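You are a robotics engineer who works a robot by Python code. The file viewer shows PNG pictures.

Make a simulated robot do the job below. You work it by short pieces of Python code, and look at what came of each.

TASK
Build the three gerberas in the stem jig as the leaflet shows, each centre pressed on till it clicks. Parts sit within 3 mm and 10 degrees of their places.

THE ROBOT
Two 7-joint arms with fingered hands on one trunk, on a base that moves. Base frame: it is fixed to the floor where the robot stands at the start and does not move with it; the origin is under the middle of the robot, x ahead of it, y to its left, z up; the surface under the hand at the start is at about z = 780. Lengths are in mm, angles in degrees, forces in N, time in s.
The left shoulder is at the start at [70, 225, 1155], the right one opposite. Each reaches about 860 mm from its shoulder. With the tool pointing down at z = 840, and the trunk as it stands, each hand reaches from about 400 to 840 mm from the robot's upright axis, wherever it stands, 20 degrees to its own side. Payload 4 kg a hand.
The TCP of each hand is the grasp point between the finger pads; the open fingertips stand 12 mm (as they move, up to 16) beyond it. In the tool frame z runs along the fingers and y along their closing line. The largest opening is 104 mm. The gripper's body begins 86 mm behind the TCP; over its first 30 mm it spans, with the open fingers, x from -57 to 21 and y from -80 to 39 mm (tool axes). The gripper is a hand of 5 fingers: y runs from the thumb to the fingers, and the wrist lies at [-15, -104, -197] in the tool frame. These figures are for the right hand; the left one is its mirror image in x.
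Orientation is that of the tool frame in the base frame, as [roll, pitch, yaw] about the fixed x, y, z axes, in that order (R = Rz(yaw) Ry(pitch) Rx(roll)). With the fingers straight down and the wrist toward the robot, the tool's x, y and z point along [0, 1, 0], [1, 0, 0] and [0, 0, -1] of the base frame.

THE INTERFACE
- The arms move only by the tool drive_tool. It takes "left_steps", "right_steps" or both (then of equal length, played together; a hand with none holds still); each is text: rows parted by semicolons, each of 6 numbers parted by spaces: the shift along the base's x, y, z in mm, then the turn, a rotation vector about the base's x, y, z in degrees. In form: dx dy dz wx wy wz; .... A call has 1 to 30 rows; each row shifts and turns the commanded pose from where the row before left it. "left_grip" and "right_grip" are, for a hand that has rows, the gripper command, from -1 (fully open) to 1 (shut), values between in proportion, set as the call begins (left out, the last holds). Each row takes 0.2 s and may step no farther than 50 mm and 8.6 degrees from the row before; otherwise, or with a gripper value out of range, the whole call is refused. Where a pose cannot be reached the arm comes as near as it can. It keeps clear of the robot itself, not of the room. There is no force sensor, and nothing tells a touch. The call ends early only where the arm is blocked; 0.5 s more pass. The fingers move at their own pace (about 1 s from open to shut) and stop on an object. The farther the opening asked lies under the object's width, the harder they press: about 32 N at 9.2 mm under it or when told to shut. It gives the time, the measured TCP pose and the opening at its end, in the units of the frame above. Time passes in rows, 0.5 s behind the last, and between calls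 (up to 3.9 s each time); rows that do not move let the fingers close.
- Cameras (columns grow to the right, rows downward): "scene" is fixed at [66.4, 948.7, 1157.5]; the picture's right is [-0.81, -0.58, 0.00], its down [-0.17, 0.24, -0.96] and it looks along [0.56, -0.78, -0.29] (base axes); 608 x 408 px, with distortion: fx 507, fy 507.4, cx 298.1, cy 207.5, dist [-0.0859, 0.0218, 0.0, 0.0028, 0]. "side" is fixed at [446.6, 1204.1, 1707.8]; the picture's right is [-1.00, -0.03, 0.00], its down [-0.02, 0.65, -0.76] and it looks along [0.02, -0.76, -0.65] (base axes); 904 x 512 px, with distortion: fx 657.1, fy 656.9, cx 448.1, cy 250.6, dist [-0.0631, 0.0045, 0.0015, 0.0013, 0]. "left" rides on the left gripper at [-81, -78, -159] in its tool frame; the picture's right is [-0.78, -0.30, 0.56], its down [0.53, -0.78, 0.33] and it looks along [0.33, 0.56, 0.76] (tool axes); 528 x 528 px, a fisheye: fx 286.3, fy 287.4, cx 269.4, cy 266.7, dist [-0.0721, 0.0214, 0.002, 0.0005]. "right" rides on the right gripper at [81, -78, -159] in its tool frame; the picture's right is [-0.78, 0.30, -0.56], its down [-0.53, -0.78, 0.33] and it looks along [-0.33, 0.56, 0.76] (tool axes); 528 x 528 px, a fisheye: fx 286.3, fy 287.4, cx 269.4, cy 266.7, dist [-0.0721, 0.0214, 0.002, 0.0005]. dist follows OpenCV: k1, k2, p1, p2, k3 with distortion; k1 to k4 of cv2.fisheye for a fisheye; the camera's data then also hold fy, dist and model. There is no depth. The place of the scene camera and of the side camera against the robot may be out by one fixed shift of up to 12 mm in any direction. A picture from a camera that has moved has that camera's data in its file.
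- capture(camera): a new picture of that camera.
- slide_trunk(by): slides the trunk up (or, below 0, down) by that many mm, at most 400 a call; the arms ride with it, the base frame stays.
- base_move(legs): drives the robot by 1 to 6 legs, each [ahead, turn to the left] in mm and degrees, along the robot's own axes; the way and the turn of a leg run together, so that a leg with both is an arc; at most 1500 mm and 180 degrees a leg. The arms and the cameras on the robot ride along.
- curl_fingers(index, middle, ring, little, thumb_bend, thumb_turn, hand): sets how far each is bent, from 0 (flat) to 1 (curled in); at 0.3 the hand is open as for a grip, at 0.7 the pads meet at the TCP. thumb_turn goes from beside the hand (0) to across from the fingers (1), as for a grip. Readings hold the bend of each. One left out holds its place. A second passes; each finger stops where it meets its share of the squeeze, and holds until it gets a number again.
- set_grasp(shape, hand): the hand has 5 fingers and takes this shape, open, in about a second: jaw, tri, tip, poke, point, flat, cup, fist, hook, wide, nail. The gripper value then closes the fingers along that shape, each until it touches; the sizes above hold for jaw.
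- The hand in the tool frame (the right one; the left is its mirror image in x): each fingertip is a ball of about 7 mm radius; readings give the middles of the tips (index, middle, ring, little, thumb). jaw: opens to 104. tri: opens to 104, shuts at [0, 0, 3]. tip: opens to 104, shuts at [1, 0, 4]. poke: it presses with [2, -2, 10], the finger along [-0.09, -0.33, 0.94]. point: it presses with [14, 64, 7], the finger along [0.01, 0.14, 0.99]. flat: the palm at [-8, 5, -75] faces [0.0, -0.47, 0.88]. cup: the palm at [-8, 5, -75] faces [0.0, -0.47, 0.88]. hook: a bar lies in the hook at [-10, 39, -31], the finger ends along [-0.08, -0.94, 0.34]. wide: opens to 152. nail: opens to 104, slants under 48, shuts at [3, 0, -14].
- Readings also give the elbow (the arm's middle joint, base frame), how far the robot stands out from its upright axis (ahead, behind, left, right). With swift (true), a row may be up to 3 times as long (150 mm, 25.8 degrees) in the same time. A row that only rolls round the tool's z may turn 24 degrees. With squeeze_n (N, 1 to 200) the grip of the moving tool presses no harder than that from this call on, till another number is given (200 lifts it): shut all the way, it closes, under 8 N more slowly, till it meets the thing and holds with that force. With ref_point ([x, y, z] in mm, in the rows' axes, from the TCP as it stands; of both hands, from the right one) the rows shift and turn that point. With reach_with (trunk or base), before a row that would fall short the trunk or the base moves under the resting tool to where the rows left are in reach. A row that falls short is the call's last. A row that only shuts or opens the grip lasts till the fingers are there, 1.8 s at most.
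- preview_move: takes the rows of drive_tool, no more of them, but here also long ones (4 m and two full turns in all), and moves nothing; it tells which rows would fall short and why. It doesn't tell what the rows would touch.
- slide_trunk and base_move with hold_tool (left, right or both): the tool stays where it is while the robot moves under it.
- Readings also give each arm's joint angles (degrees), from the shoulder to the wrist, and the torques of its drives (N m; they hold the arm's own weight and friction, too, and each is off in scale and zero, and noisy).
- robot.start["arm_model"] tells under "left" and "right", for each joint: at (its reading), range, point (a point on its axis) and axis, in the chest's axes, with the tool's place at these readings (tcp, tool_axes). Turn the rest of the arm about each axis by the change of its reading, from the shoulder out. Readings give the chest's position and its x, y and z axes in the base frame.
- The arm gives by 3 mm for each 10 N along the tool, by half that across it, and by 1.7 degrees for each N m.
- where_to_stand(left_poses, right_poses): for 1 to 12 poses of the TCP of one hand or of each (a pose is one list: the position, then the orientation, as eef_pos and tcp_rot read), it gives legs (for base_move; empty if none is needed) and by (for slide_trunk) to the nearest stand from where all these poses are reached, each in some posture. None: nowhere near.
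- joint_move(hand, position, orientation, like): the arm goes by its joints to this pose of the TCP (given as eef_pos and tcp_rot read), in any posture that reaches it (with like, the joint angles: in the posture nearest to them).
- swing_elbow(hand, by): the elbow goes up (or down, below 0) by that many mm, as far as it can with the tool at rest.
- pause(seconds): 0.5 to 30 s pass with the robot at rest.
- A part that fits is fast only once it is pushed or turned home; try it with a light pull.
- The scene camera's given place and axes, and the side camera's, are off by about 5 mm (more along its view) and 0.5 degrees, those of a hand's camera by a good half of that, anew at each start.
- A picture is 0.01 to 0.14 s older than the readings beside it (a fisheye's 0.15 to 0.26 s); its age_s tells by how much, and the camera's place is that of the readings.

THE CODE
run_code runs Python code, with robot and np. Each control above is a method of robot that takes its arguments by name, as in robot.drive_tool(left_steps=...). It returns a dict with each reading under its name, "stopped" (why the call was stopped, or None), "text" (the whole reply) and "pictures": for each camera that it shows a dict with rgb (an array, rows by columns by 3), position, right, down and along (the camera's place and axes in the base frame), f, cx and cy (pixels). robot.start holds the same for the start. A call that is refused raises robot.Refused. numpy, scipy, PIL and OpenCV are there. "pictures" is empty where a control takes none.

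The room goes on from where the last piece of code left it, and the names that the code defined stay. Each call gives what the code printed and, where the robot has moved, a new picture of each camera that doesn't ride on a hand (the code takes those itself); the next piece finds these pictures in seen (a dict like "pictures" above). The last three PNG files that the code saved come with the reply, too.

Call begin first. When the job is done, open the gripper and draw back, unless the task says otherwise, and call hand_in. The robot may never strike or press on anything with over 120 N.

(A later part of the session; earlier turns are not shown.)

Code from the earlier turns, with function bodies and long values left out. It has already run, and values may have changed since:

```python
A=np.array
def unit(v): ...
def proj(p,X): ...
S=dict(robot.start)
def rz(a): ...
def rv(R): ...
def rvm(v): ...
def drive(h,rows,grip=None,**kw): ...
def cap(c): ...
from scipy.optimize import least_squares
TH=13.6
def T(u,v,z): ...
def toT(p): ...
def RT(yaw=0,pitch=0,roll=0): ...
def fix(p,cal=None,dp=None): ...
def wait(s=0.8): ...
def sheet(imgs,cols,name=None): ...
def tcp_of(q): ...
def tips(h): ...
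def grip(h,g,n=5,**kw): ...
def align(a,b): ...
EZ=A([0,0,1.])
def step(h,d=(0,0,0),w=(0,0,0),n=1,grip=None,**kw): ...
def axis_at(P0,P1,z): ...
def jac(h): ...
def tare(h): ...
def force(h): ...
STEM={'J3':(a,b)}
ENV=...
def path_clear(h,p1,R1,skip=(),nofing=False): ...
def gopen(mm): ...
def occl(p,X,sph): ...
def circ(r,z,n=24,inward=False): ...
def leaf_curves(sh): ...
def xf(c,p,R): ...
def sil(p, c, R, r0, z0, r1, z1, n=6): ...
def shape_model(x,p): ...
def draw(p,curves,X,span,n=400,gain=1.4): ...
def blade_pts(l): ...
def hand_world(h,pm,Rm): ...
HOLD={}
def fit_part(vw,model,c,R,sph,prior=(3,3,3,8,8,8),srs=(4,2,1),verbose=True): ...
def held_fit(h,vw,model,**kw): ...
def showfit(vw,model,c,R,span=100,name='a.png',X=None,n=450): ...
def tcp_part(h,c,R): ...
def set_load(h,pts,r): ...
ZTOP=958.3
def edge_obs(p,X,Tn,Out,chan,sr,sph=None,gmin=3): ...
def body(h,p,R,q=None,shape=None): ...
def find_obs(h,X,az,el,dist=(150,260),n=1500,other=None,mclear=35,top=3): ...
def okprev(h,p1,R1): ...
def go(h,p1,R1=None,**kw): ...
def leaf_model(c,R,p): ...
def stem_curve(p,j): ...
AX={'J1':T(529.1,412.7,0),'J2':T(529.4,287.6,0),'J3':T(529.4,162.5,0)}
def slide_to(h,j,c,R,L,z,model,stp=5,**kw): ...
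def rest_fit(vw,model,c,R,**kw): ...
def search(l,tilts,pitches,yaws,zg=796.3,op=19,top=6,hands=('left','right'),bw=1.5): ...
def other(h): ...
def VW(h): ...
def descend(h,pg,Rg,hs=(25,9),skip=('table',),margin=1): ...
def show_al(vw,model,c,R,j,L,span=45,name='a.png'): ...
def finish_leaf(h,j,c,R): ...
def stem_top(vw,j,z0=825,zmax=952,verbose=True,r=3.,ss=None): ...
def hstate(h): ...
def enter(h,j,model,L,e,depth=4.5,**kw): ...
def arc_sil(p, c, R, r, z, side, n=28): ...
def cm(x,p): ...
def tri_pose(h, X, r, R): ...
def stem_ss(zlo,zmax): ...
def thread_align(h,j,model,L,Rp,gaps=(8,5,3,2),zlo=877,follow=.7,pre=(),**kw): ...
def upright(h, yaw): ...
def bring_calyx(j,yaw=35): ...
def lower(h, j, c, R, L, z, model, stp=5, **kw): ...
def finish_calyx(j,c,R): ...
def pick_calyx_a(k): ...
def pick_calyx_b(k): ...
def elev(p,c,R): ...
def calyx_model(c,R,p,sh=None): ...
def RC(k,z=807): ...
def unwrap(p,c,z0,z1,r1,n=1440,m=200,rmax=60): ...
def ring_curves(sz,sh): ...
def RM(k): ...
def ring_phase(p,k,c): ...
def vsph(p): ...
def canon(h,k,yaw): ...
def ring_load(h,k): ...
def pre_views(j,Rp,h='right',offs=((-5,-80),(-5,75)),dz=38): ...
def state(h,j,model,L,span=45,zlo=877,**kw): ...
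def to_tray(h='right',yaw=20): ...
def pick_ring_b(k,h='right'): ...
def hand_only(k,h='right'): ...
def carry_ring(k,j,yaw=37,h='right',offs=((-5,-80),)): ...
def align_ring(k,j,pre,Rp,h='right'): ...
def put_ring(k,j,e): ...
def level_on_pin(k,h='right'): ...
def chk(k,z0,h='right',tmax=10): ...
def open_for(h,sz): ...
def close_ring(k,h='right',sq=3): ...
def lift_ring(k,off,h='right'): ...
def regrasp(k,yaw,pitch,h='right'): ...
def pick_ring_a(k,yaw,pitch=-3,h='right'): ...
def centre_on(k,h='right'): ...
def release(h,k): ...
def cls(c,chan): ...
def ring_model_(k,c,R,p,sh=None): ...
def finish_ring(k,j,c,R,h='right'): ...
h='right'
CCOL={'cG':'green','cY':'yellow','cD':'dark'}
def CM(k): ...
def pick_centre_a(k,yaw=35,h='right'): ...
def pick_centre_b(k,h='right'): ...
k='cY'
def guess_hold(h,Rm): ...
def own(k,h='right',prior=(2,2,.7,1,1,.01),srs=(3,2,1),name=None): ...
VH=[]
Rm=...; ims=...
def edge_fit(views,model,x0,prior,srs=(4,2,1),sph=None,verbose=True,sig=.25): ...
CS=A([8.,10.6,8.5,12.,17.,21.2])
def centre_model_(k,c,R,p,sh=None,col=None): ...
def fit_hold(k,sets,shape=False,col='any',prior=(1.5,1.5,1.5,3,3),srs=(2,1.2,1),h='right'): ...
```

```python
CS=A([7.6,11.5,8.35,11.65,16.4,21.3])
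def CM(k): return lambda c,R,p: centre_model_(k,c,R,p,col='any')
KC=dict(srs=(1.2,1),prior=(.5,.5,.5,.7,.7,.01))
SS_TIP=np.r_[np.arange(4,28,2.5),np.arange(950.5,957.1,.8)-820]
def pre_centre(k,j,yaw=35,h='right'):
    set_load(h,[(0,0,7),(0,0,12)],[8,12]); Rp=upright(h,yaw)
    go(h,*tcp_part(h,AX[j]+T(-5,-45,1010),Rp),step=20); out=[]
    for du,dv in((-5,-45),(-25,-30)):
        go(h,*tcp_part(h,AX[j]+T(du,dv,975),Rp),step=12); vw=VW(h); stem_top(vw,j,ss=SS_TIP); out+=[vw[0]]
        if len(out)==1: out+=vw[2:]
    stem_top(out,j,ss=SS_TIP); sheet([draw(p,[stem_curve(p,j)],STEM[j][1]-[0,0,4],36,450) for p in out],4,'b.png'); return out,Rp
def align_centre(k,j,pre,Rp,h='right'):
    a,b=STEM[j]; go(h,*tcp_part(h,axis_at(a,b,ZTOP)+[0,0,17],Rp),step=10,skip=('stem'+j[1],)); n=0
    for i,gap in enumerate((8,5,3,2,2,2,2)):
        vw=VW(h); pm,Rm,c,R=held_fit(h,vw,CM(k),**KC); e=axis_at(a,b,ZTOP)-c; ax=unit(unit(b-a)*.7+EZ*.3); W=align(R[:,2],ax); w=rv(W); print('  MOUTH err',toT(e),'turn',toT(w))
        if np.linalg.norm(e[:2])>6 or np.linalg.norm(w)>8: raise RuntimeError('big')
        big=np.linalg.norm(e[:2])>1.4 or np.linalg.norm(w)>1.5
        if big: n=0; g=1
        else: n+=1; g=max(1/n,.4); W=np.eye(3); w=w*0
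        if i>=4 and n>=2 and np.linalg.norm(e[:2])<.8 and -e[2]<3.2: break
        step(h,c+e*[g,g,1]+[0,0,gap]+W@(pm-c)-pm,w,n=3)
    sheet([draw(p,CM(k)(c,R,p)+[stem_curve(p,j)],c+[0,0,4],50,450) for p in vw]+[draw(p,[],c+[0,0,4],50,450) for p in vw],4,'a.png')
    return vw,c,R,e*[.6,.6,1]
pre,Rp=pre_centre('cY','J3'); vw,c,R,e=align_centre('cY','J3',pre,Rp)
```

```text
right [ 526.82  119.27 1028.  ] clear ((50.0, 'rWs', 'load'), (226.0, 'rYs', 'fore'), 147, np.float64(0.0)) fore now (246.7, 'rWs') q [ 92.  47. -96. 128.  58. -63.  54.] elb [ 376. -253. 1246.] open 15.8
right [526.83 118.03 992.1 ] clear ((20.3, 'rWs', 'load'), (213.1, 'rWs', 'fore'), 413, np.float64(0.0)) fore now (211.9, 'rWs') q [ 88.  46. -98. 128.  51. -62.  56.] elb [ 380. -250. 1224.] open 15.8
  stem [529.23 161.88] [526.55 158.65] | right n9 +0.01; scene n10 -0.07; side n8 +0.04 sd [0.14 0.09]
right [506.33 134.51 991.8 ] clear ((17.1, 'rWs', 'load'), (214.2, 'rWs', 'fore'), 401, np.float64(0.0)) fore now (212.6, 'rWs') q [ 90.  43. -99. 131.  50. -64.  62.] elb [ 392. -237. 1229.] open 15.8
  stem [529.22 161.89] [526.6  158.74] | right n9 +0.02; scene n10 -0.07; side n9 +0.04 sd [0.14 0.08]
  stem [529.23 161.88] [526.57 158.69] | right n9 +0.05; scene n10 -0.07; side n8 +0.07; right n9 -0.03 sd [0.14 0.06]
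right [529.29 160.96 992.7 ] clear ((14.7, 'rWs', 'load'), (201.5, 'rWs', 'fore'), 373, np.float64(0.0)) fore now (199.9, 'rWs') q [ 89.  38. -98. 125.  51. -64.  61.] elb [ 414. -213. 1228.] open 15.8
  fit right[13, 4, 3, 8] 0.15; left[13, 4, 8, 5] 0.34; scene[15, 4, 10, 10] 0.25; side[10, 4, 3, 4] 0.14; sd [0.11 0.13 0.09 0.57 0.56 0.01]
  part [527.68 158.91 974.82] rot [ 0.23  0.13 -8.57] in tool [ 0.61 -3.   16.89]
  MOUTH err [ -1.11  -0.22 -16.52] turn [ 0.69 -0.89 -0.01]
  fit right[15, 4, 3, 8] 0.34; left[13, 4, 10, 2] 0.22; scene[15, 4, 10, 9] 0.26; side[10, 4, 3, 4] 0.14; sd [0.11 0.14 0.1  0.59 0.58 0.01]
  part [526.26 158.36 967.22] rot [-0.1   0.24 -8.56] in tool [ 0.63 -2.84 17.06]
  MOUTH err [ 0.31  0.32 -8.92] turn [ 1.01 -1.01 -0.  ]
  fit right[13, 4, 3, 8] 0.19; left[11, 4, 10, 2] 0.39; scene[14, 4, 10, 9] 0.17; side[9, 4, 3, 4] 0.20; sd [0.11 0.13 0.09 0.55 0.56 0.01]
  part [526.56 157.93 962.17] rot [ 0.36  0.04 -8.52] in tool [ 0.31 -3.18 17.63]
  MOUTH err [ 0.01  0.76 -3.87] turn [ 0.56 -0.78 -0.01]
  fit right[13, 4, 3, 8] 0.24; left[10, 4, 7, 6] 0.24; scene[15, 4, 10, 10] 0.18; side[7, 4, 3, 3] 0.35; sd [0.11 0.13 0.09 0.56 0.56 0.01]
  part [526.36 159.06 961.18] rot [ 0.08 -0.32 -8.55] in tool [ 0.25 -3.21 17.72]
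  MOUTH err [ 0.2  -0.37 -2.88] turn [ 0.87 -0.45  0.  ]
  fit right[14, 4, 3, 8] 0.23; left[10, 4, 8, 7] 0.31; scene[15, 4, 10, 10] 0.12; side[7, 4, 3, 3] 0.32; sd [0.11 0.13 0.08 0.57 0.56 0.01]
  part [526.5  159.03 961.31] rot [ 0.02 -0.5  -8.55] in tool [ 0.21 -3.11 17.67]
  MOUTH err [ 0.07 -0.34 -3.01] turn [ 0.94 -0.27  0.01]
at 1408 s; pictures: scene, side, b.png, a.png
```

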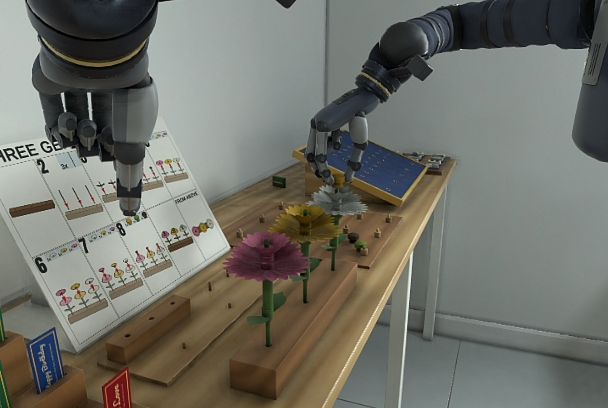

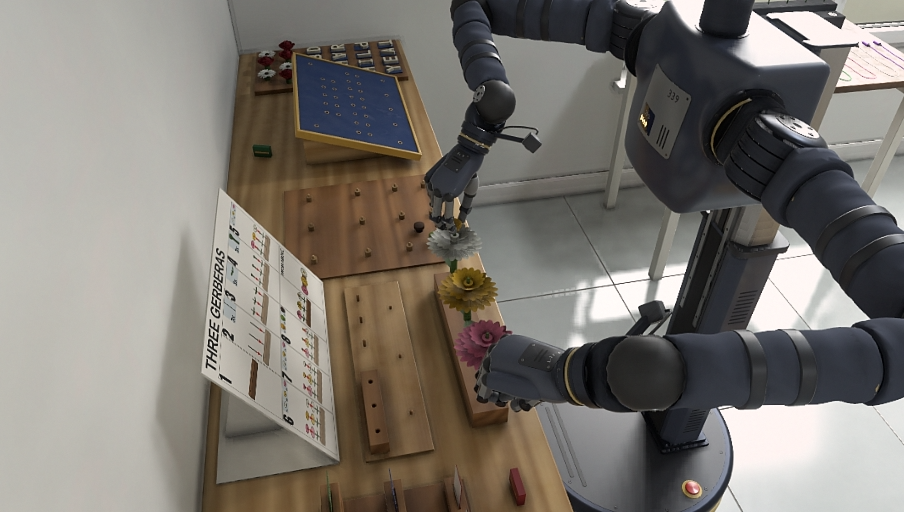

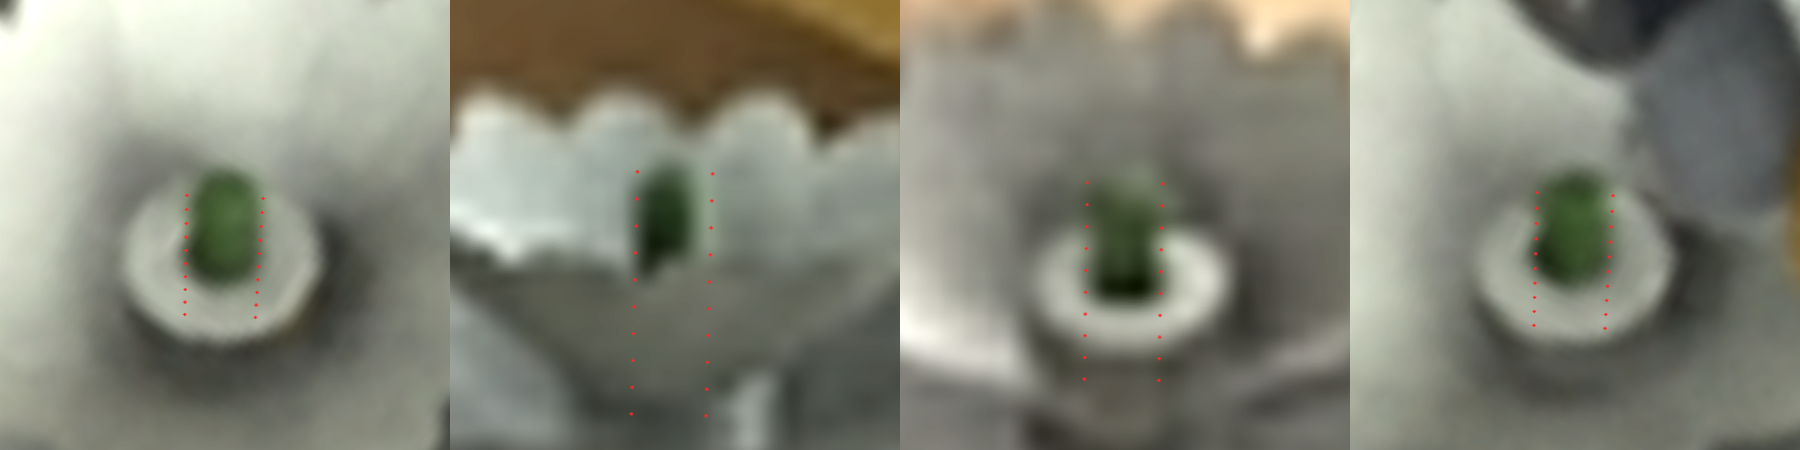

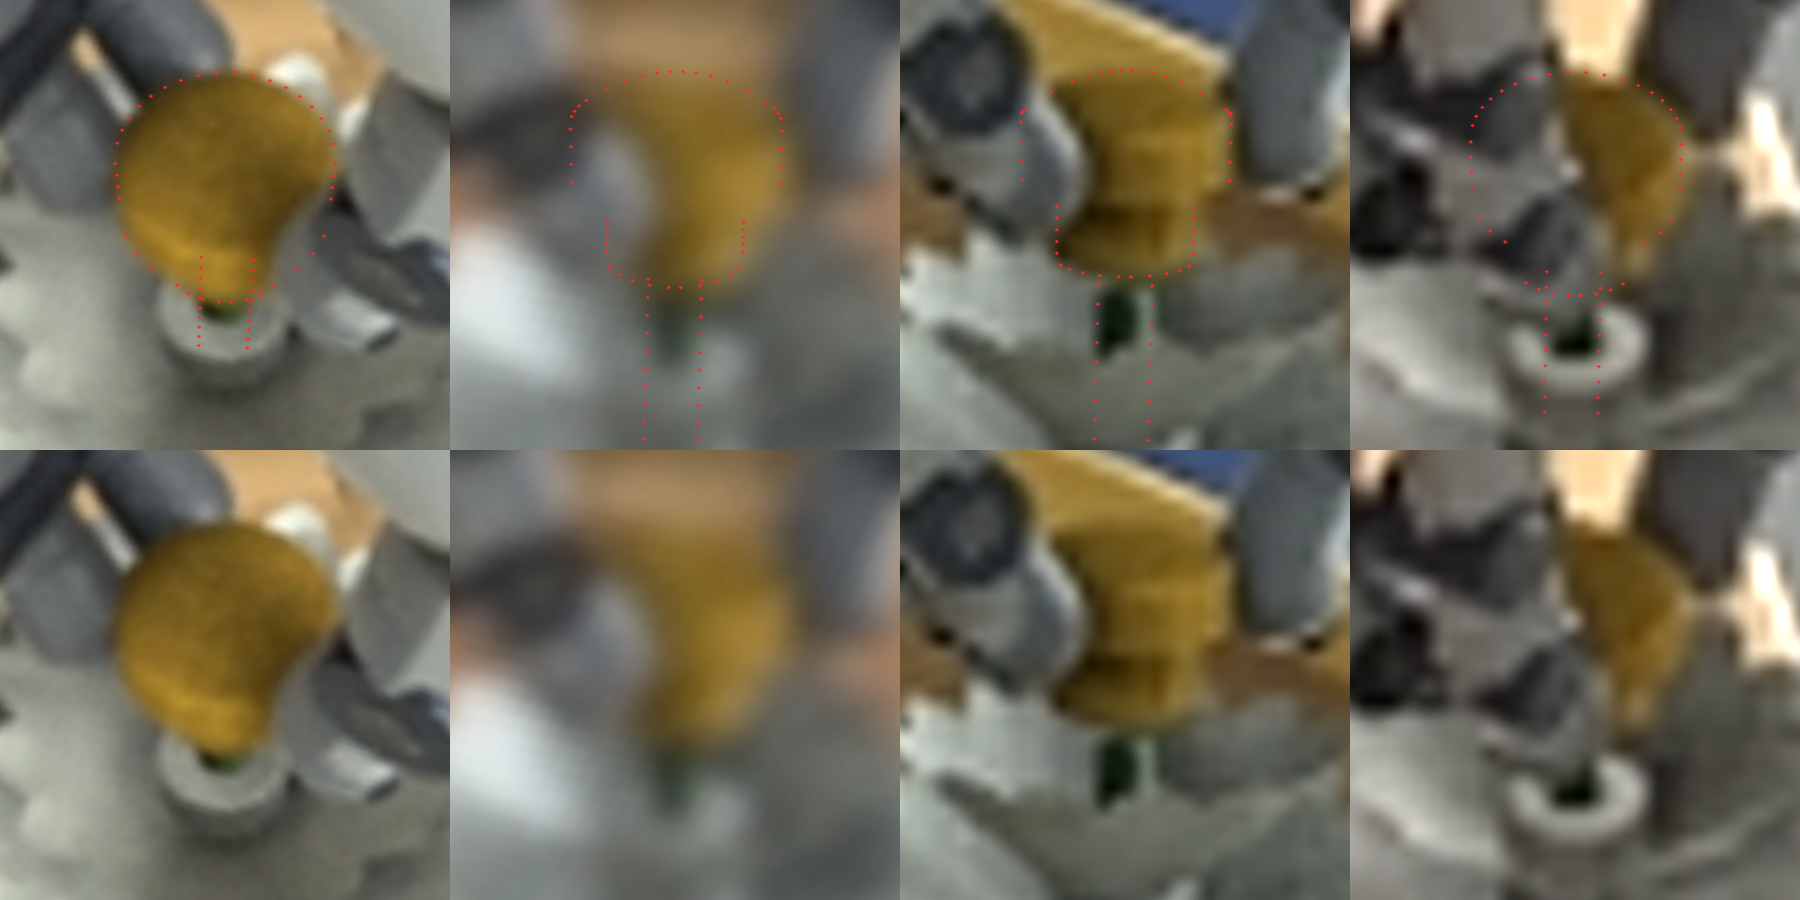

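```python
h='right'
vw=VW(h); pm,Rm,c,R=held_fit(h,vw,CM('cY'),**KC)
print([p['cam'] for p in vw], toT(pm), tips(h), S['right_opening'])
sheet([draw(p,CM('cY')(c,R,p)+[stem_curve(p,'J3')],c+[0,0,2],50,450) for p in vw]+[draw(p,[],c+[0,0,2],50,450) for p in vw],4,'a.png')
```

```text
  fit right[14, 3, 3, 8] 0.28; left[10, 4, 8, 4] 0.33; scene[15, 4, 10, 8] 0.15; side[10, 4, 3, 3] 0.21; sd [0.12 0.14 0.09 0.58 0.56 0.01]
  part [526.98 159.02 961.49] rot [ 0.   -0.15 -8.55] in tool [-0.11 -2.71 17.47]
['right', 'left', 'scene', 'side'] [528.69 161.19 978.96] [[  9.2  12.3   3.3]
 [ -8.5  14.    3.2]
 [-25.4  -6.  -61.2]
 [-37.6  -7.  -65.8]
 [  0.1 -19.7   1.6]] 17.4
at 1409 s; pictures: scene, side, a.png
```

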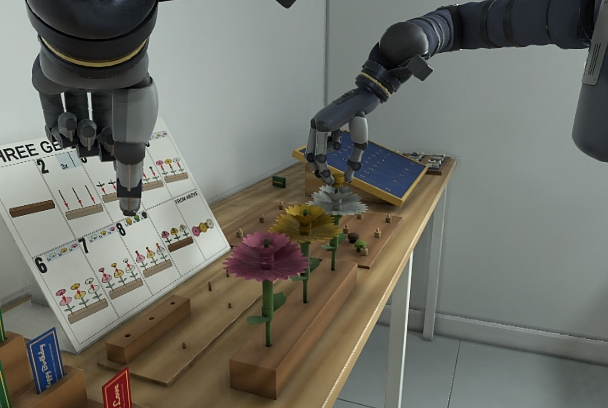

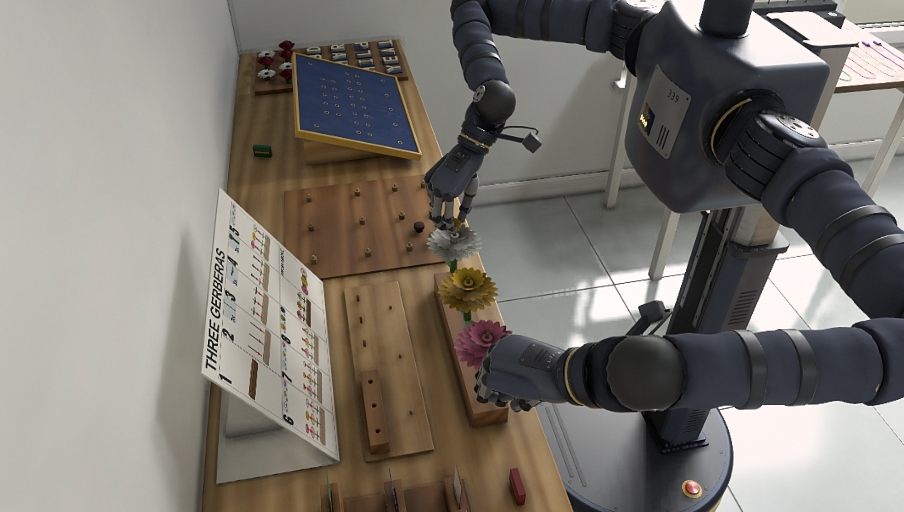

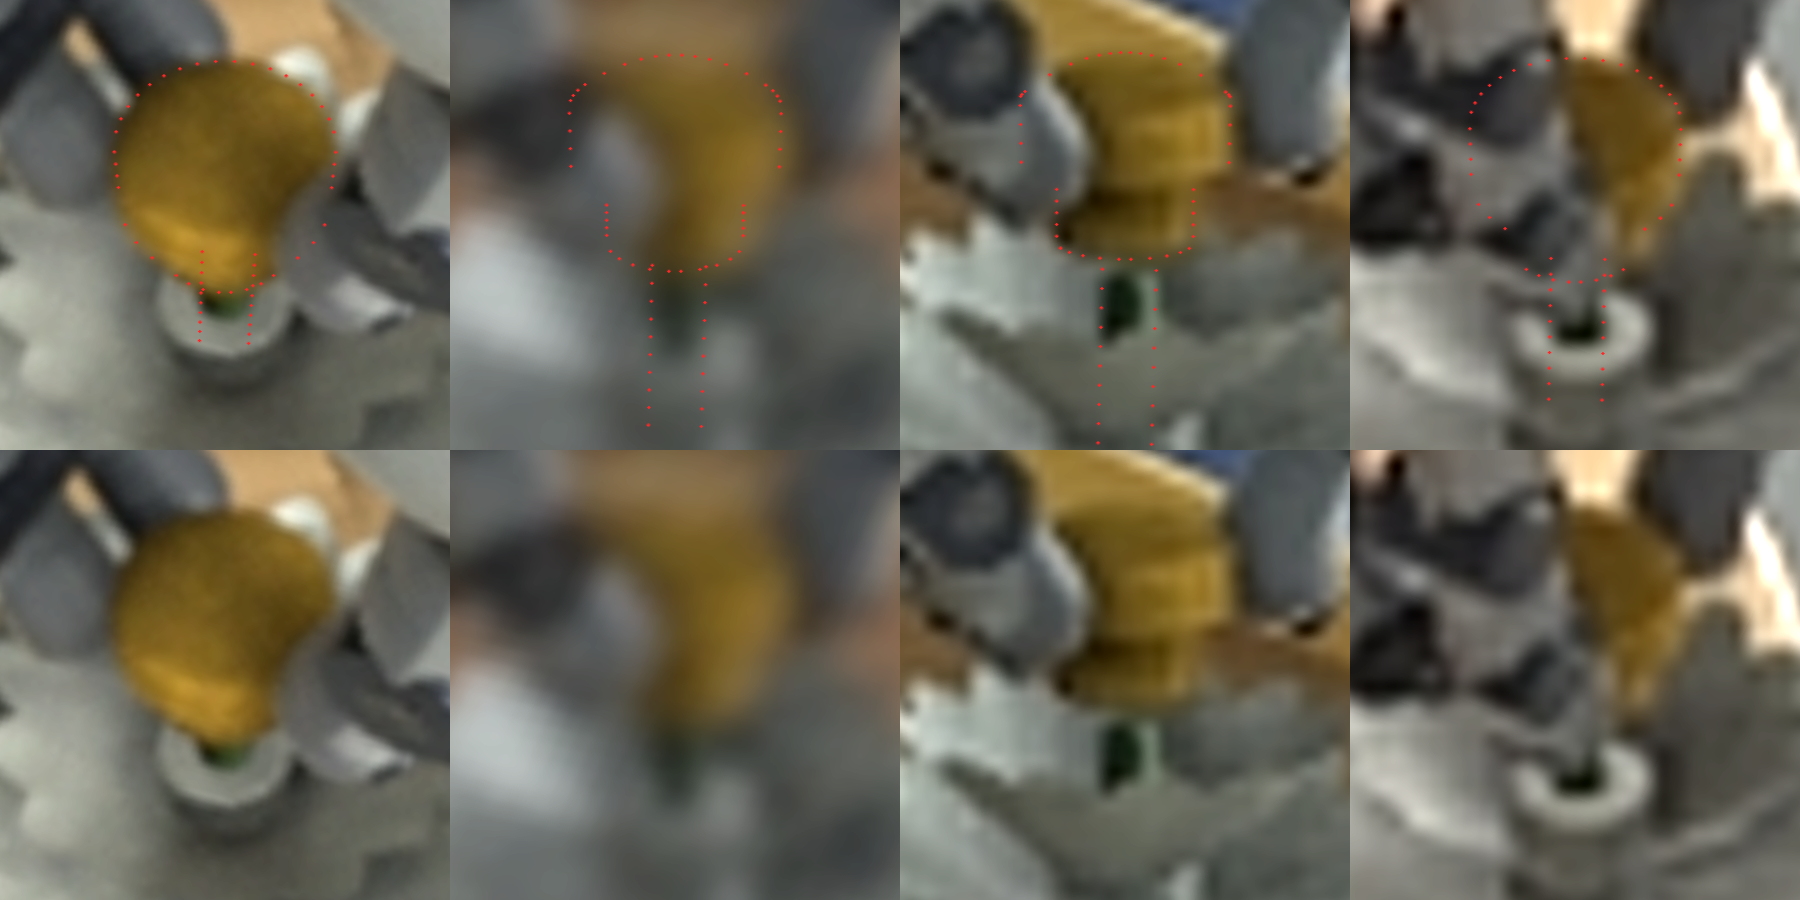

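```python
def lower_c(k,ds,h='right',fmax=8):
    h0=HOLD[h][0].copy(); tare(h)
    for d in ds:
        step(h,T(*d),n=2); wait(.5); F=force(h); vw=VW(h); pm,Rm,c,R=held_fit(h,vw,CM(k),verbose=False,**KC)
        print('   tcp',toT(pm),'F',F,'slip',HOLD[h][0]-h0,'open',S[h+'_opening'])
        if abs(HOLD[h][0][2]-h0[2])>1.0 or F[2]>fmax: print('resists'); break
    sheet([draw(p,CM(k)(c,R,p),c+[0,0,4],56,450) for p in vw]+[draw(p,[],c+[0,0,4],56,450) for p in vw],4,'a.png')
    return vw,c,R
vw,c,R=lower_c('cY',[(-.2,-.3,-2.5),(0,0,-1.5),(0,0,-1.5)])
```

```text
part [525.87 158.38 959.09] rot [-0.48 -0.55 -8.6 ] in tool [ 0.27 -3.34 17.29]
   tcp [528.31 160.59 976.39] F [ 0.09 -0.03 -0.33] slip [ 0.38 -0.63 -0.18] open 15.3
  part [526.09 158.36 957.22] rot [-0.71 -0.49 -8.54] in tool [ 0.36 -3.3  17.52]
   tcp [528.54 160.49 974.75] F [ 0.41  0.41 -0.71] slip [ 0.47 -0.59  0.05] open 15.0
  part [525.6  158.35 954.79] rot [-0.85 -0.4  -8.57] in tool [ 0.4  -3.33 17.4 ]
   tcp [528.08 160.45 972.21] F [ 0.33  0.18 -0.77] slip [ 0.51 -0.62 -0.07] open 15.0
at 1414 s; pictures: scene, side, a.png
```

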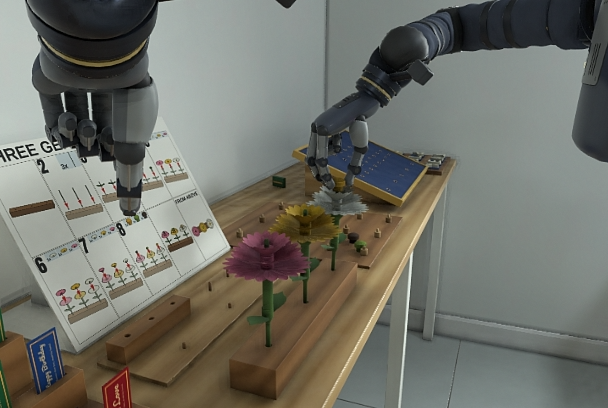

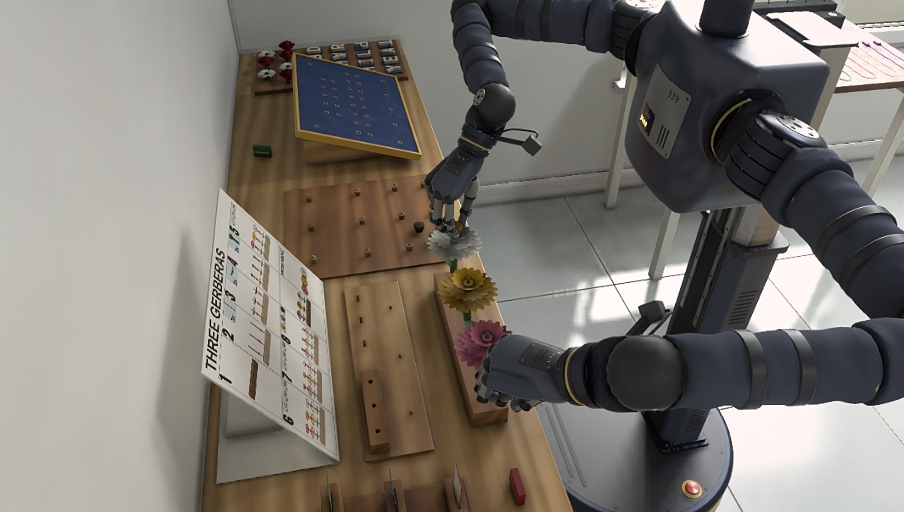

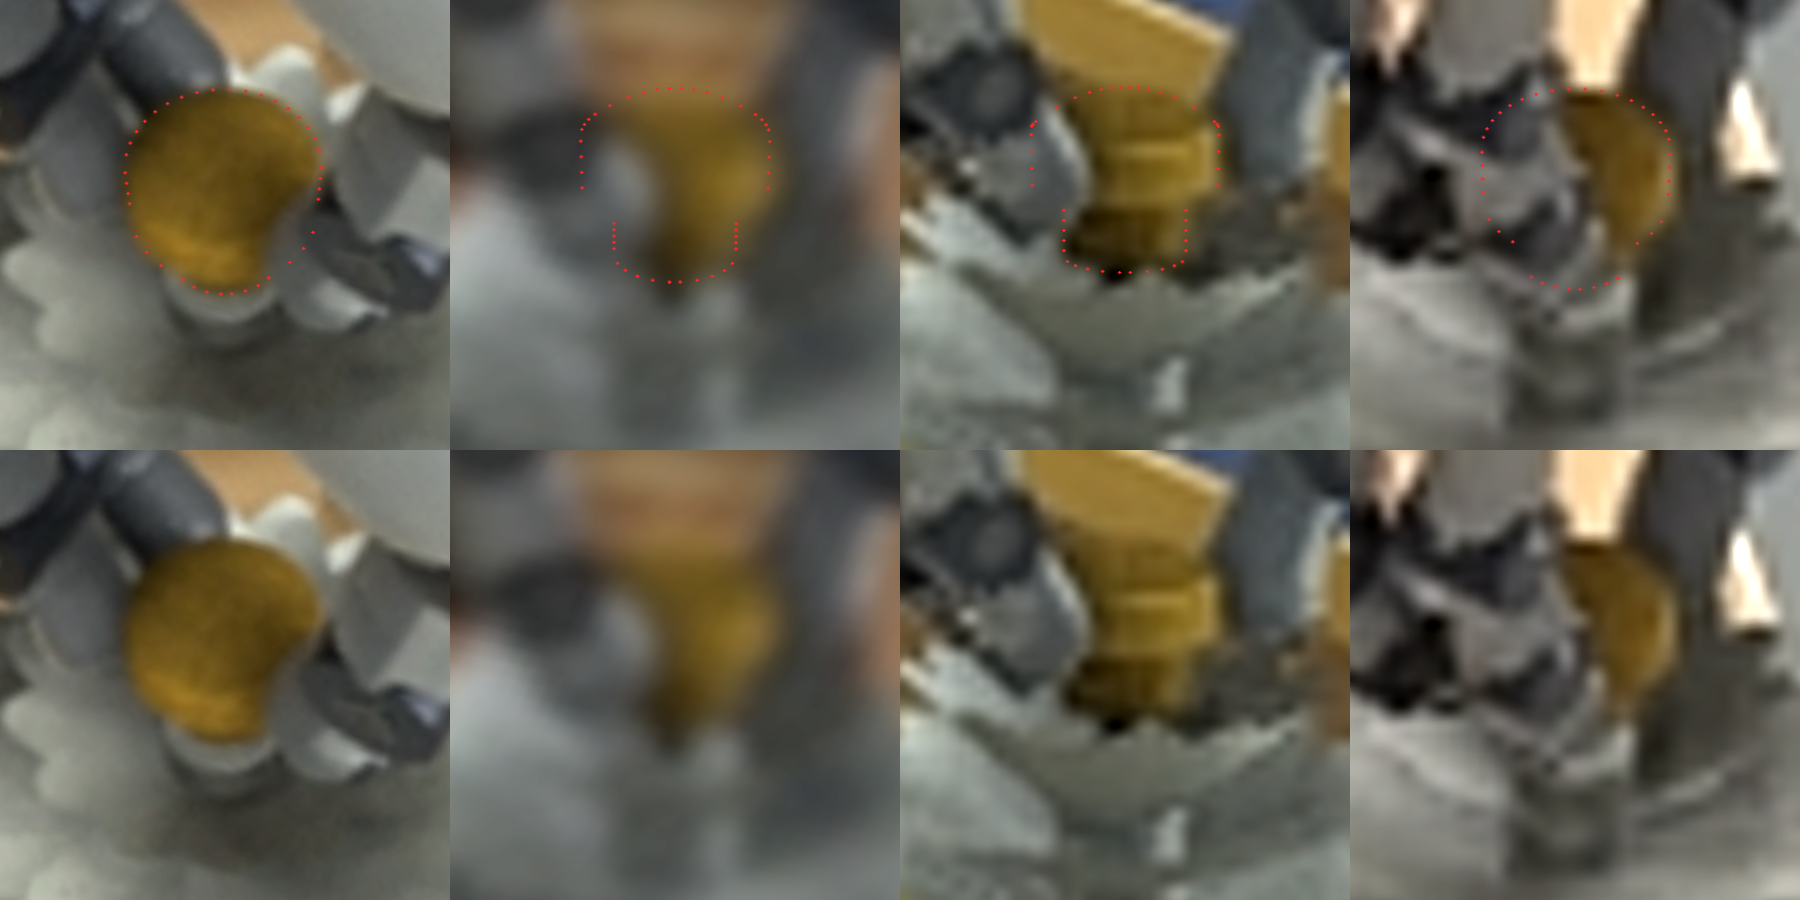

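```python
vw,c,R=lower_c('cY',[(1.2,1.4,-.6),(1.3,1.4,-.4),(1.1,1.2,-.4),(0,0,-1.2)])
stem_top(vw,'J3',z0=825,zmax=900)
```

```text
part [526.91 160.31 954.14] rot [-1.22 -0.15 -8.63] in tool [ 0.26 -3.2  17.65]
   tcp [529.22 162.47 971.8 ] F [-0.33  0.5  -0.61] slip [-0.14  0.12  0.24] open 15.0
  part [528.29 160.37 953.83] rot [-1.46  0.22 -8.52] in tool [ 0.27 -3.31 17.75]
   tcp [530.7  162.57 971.59] F [-1.12 -1.43  1.15] slip [-0.12  0.02  0.35] open 15.0
  part [529.26 162.08 953.19] rot [-1.24  0.44 -8.53] in tool [ 0.27 -3.43 17.7 ]
   tcp [531.75 164.35 970.9 ] F [-1.38 -1.71  1.64] slip [-0.13 -0.1   0.3 ] open 15.0
  part [529.42 162.06 952.27] rot [-1.25  0.63 -8.49] in tool [ 0.35 -3.46 17.4 ]
   tcp [531.99 164.27 969.69] F [-0.15 -0.58 -0.01] slip [-0.05 -0.14 -0.  ] open 15.0
  stem [529.3 163.8] [528.59 169.92] | scene n13 -0.04 sd [3.18 5.12]
at 1421 s; pictures: scene, side, a.png
```

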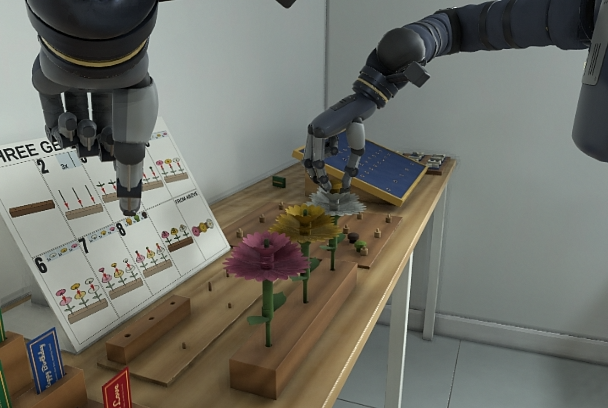

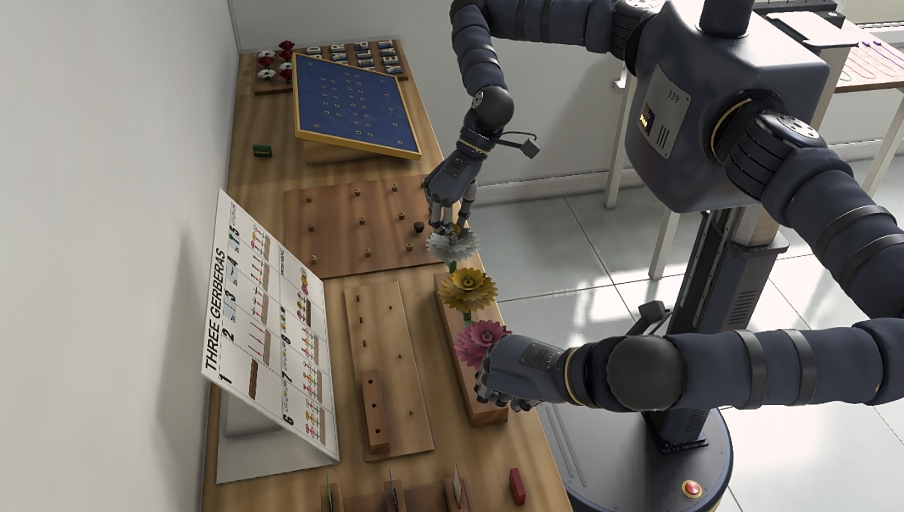

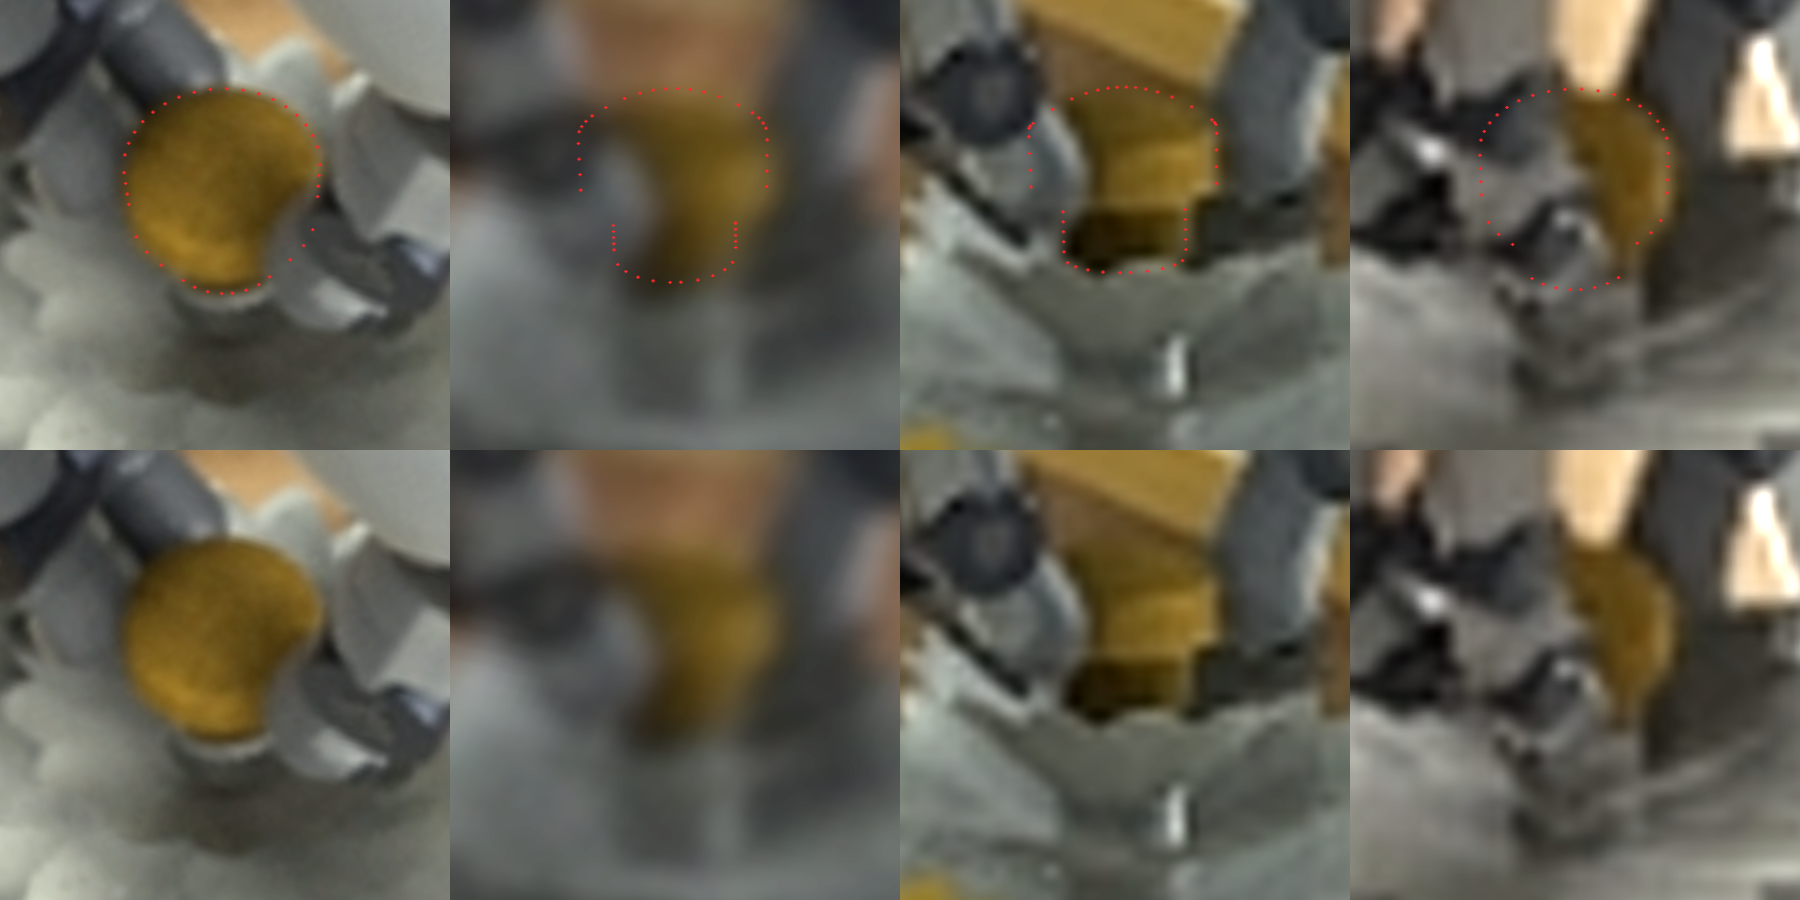

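```python
STEM['J3']=(AX['J3']+[0,0,820],AX['J3']+[0,0,958])
vw,c,R=lower_c('cY',[(0,.2,-1),(0,0,-1)],fmax=4)
```

```text
part [529.39 161.99 952.26] rot [-1.29  0.69 -8.49] in tool [ 0.37 -3.53 17.41]
   tcp [532.03 164.23 969.69] F [-0.13 -0.18  0.5 ] slip [ 0.02 -0.07  0.01] open 14.7
  part [529.71 161.96 949.8 ] rot [-1.53  0.52 -8.52] in tool [-0.16 -3.56 17.55]
   tcp [532.06 164.66 967.35] F [ 0.28  0.13 -0.43] slip [-0.51 -0.1   0.15] open 14.2
at 1425 s; pictures: scene, side, a.png
```

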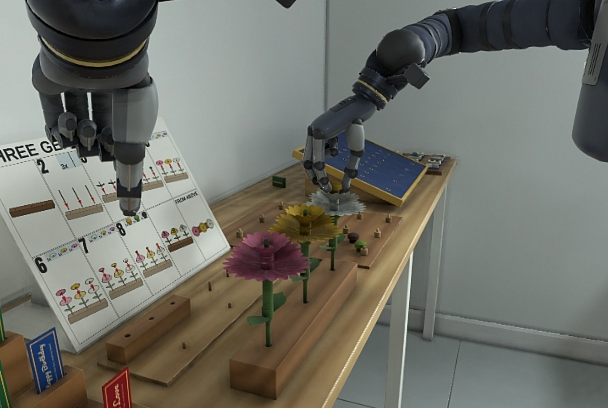

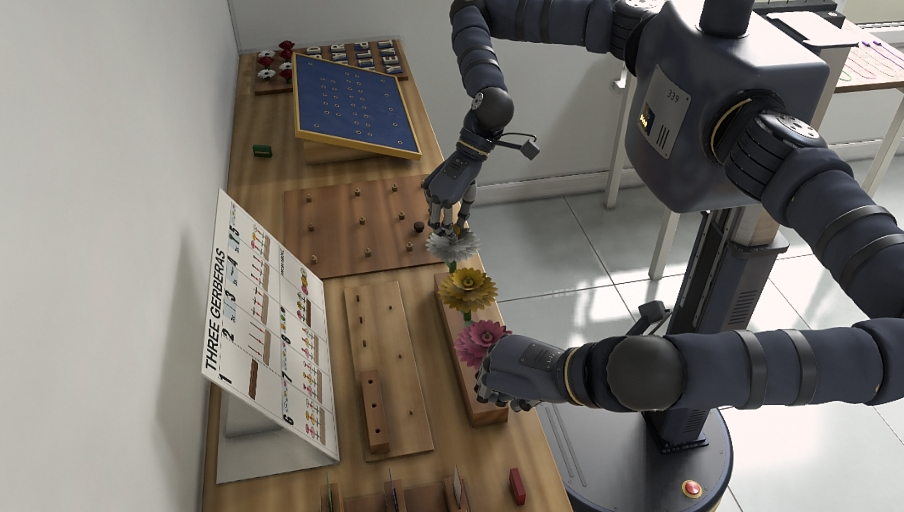

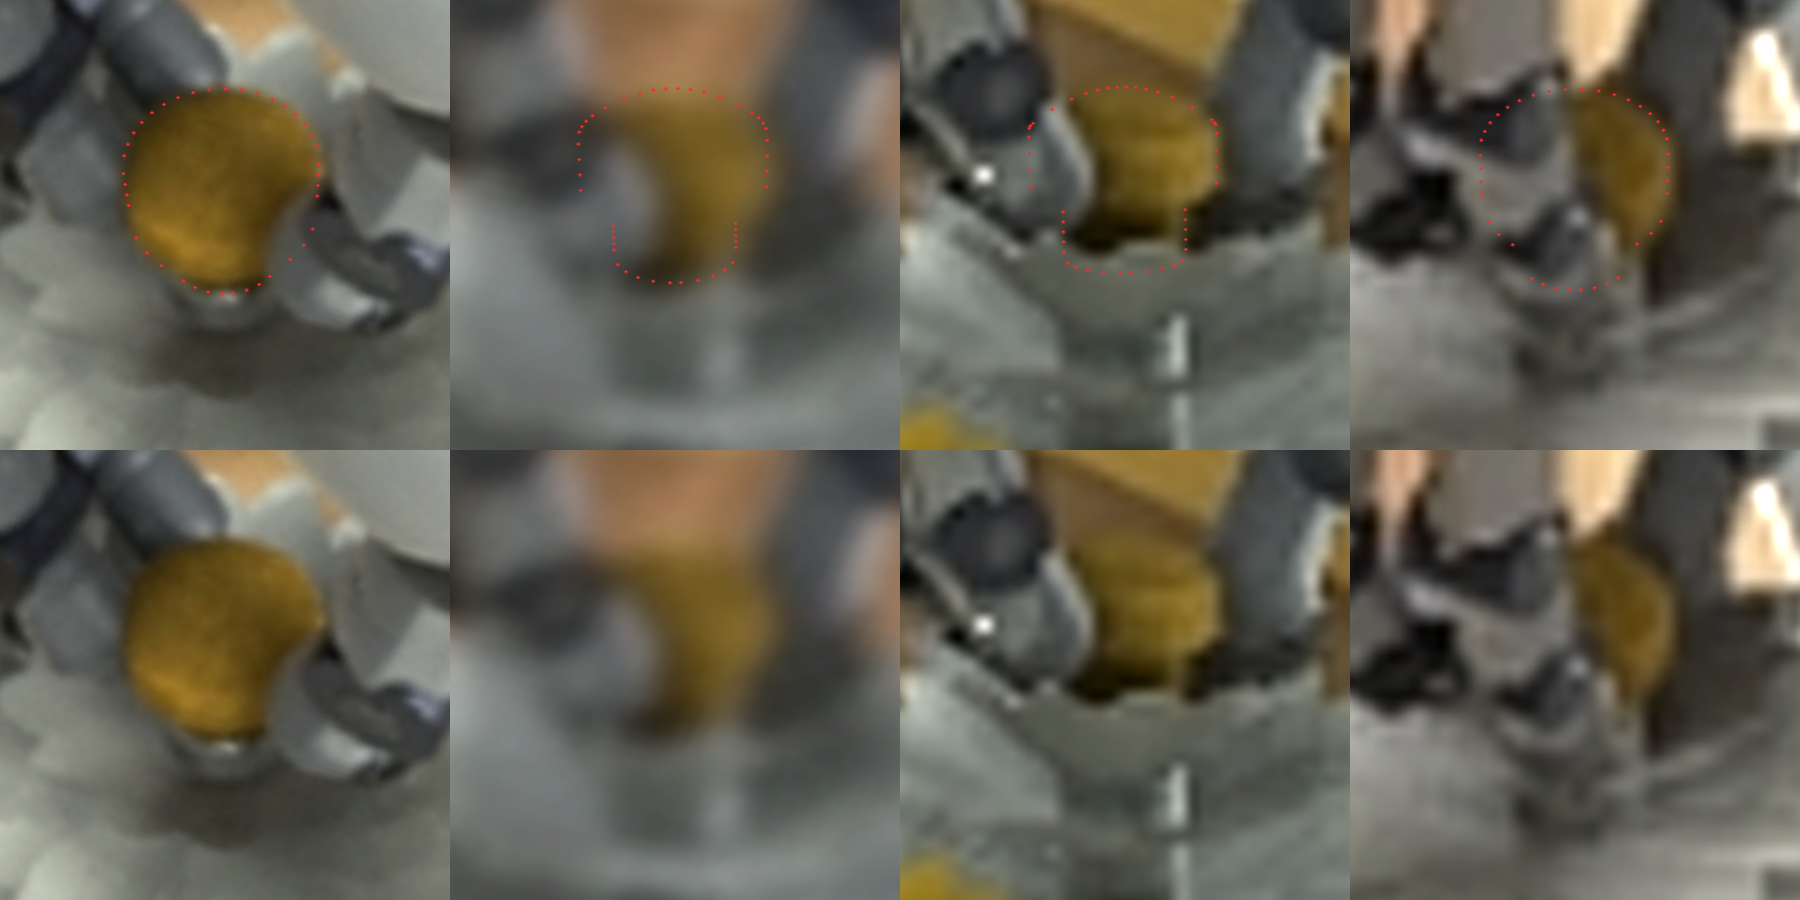

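```python
h='right'
drive(h,[np.zeros(6)]*3,None,squeeze_n=1); print(tips(h).tolist(),S[h+'_opening'])
grip(h,gopen(24),n=8,squeeze_n=2); wait(.6)
vw=VW(h); pm,Rm=tcp_of(vw[0]); c,R=fit_part(vw,CM('cY'),c,R,hand_world(h,pm,Rm),prior=(1,1,1,1,1,.01),srs=(2,1.2,1)); print(toT(c),toT(rv(R@rz(-TH))),toT(pm))
sheet([draw(p,CM('cY')(c,R,p),c+[0,0,4],56,450) for p in vw]+[draw(p,[],c+[0,0,4],56,450) for p in vw],4,'a.png')
```

```text
[[8.3, 12.5, 4.3], [-9.1, 12.7, 4.0], [-25.0, -5.7, -59.1], [-36.9, -7.0, -65.3], [0.6, -20.3, 2.5]] 15.3
right open 24.5 bend [0.62, 0.62, 0.97, 0.98, 0.6, 1.0] tips [[9.4, 18.6, 4.4], [-8.7, 16.9, 3.9], [-25.3, -7.0, -59.1], [-37.4, -7.6, -65.0], [0.0, -18.1, 1.4]]
  fit right[18, 4, 3, 8] 0.33; left[15, 5, 10] 0.32; scene[18, 5, 9, 10] 0.21; side[12, 4, 3, 5] 0.09; sd [0.13 0.17 0.1  0.72 0.71 0.01]
[530.19 164.07 949.52] [-1.49 -0.63 -8.53] [532.04 164.7  967.46]
at 1429 s; pictures: scene, side, a.png
```

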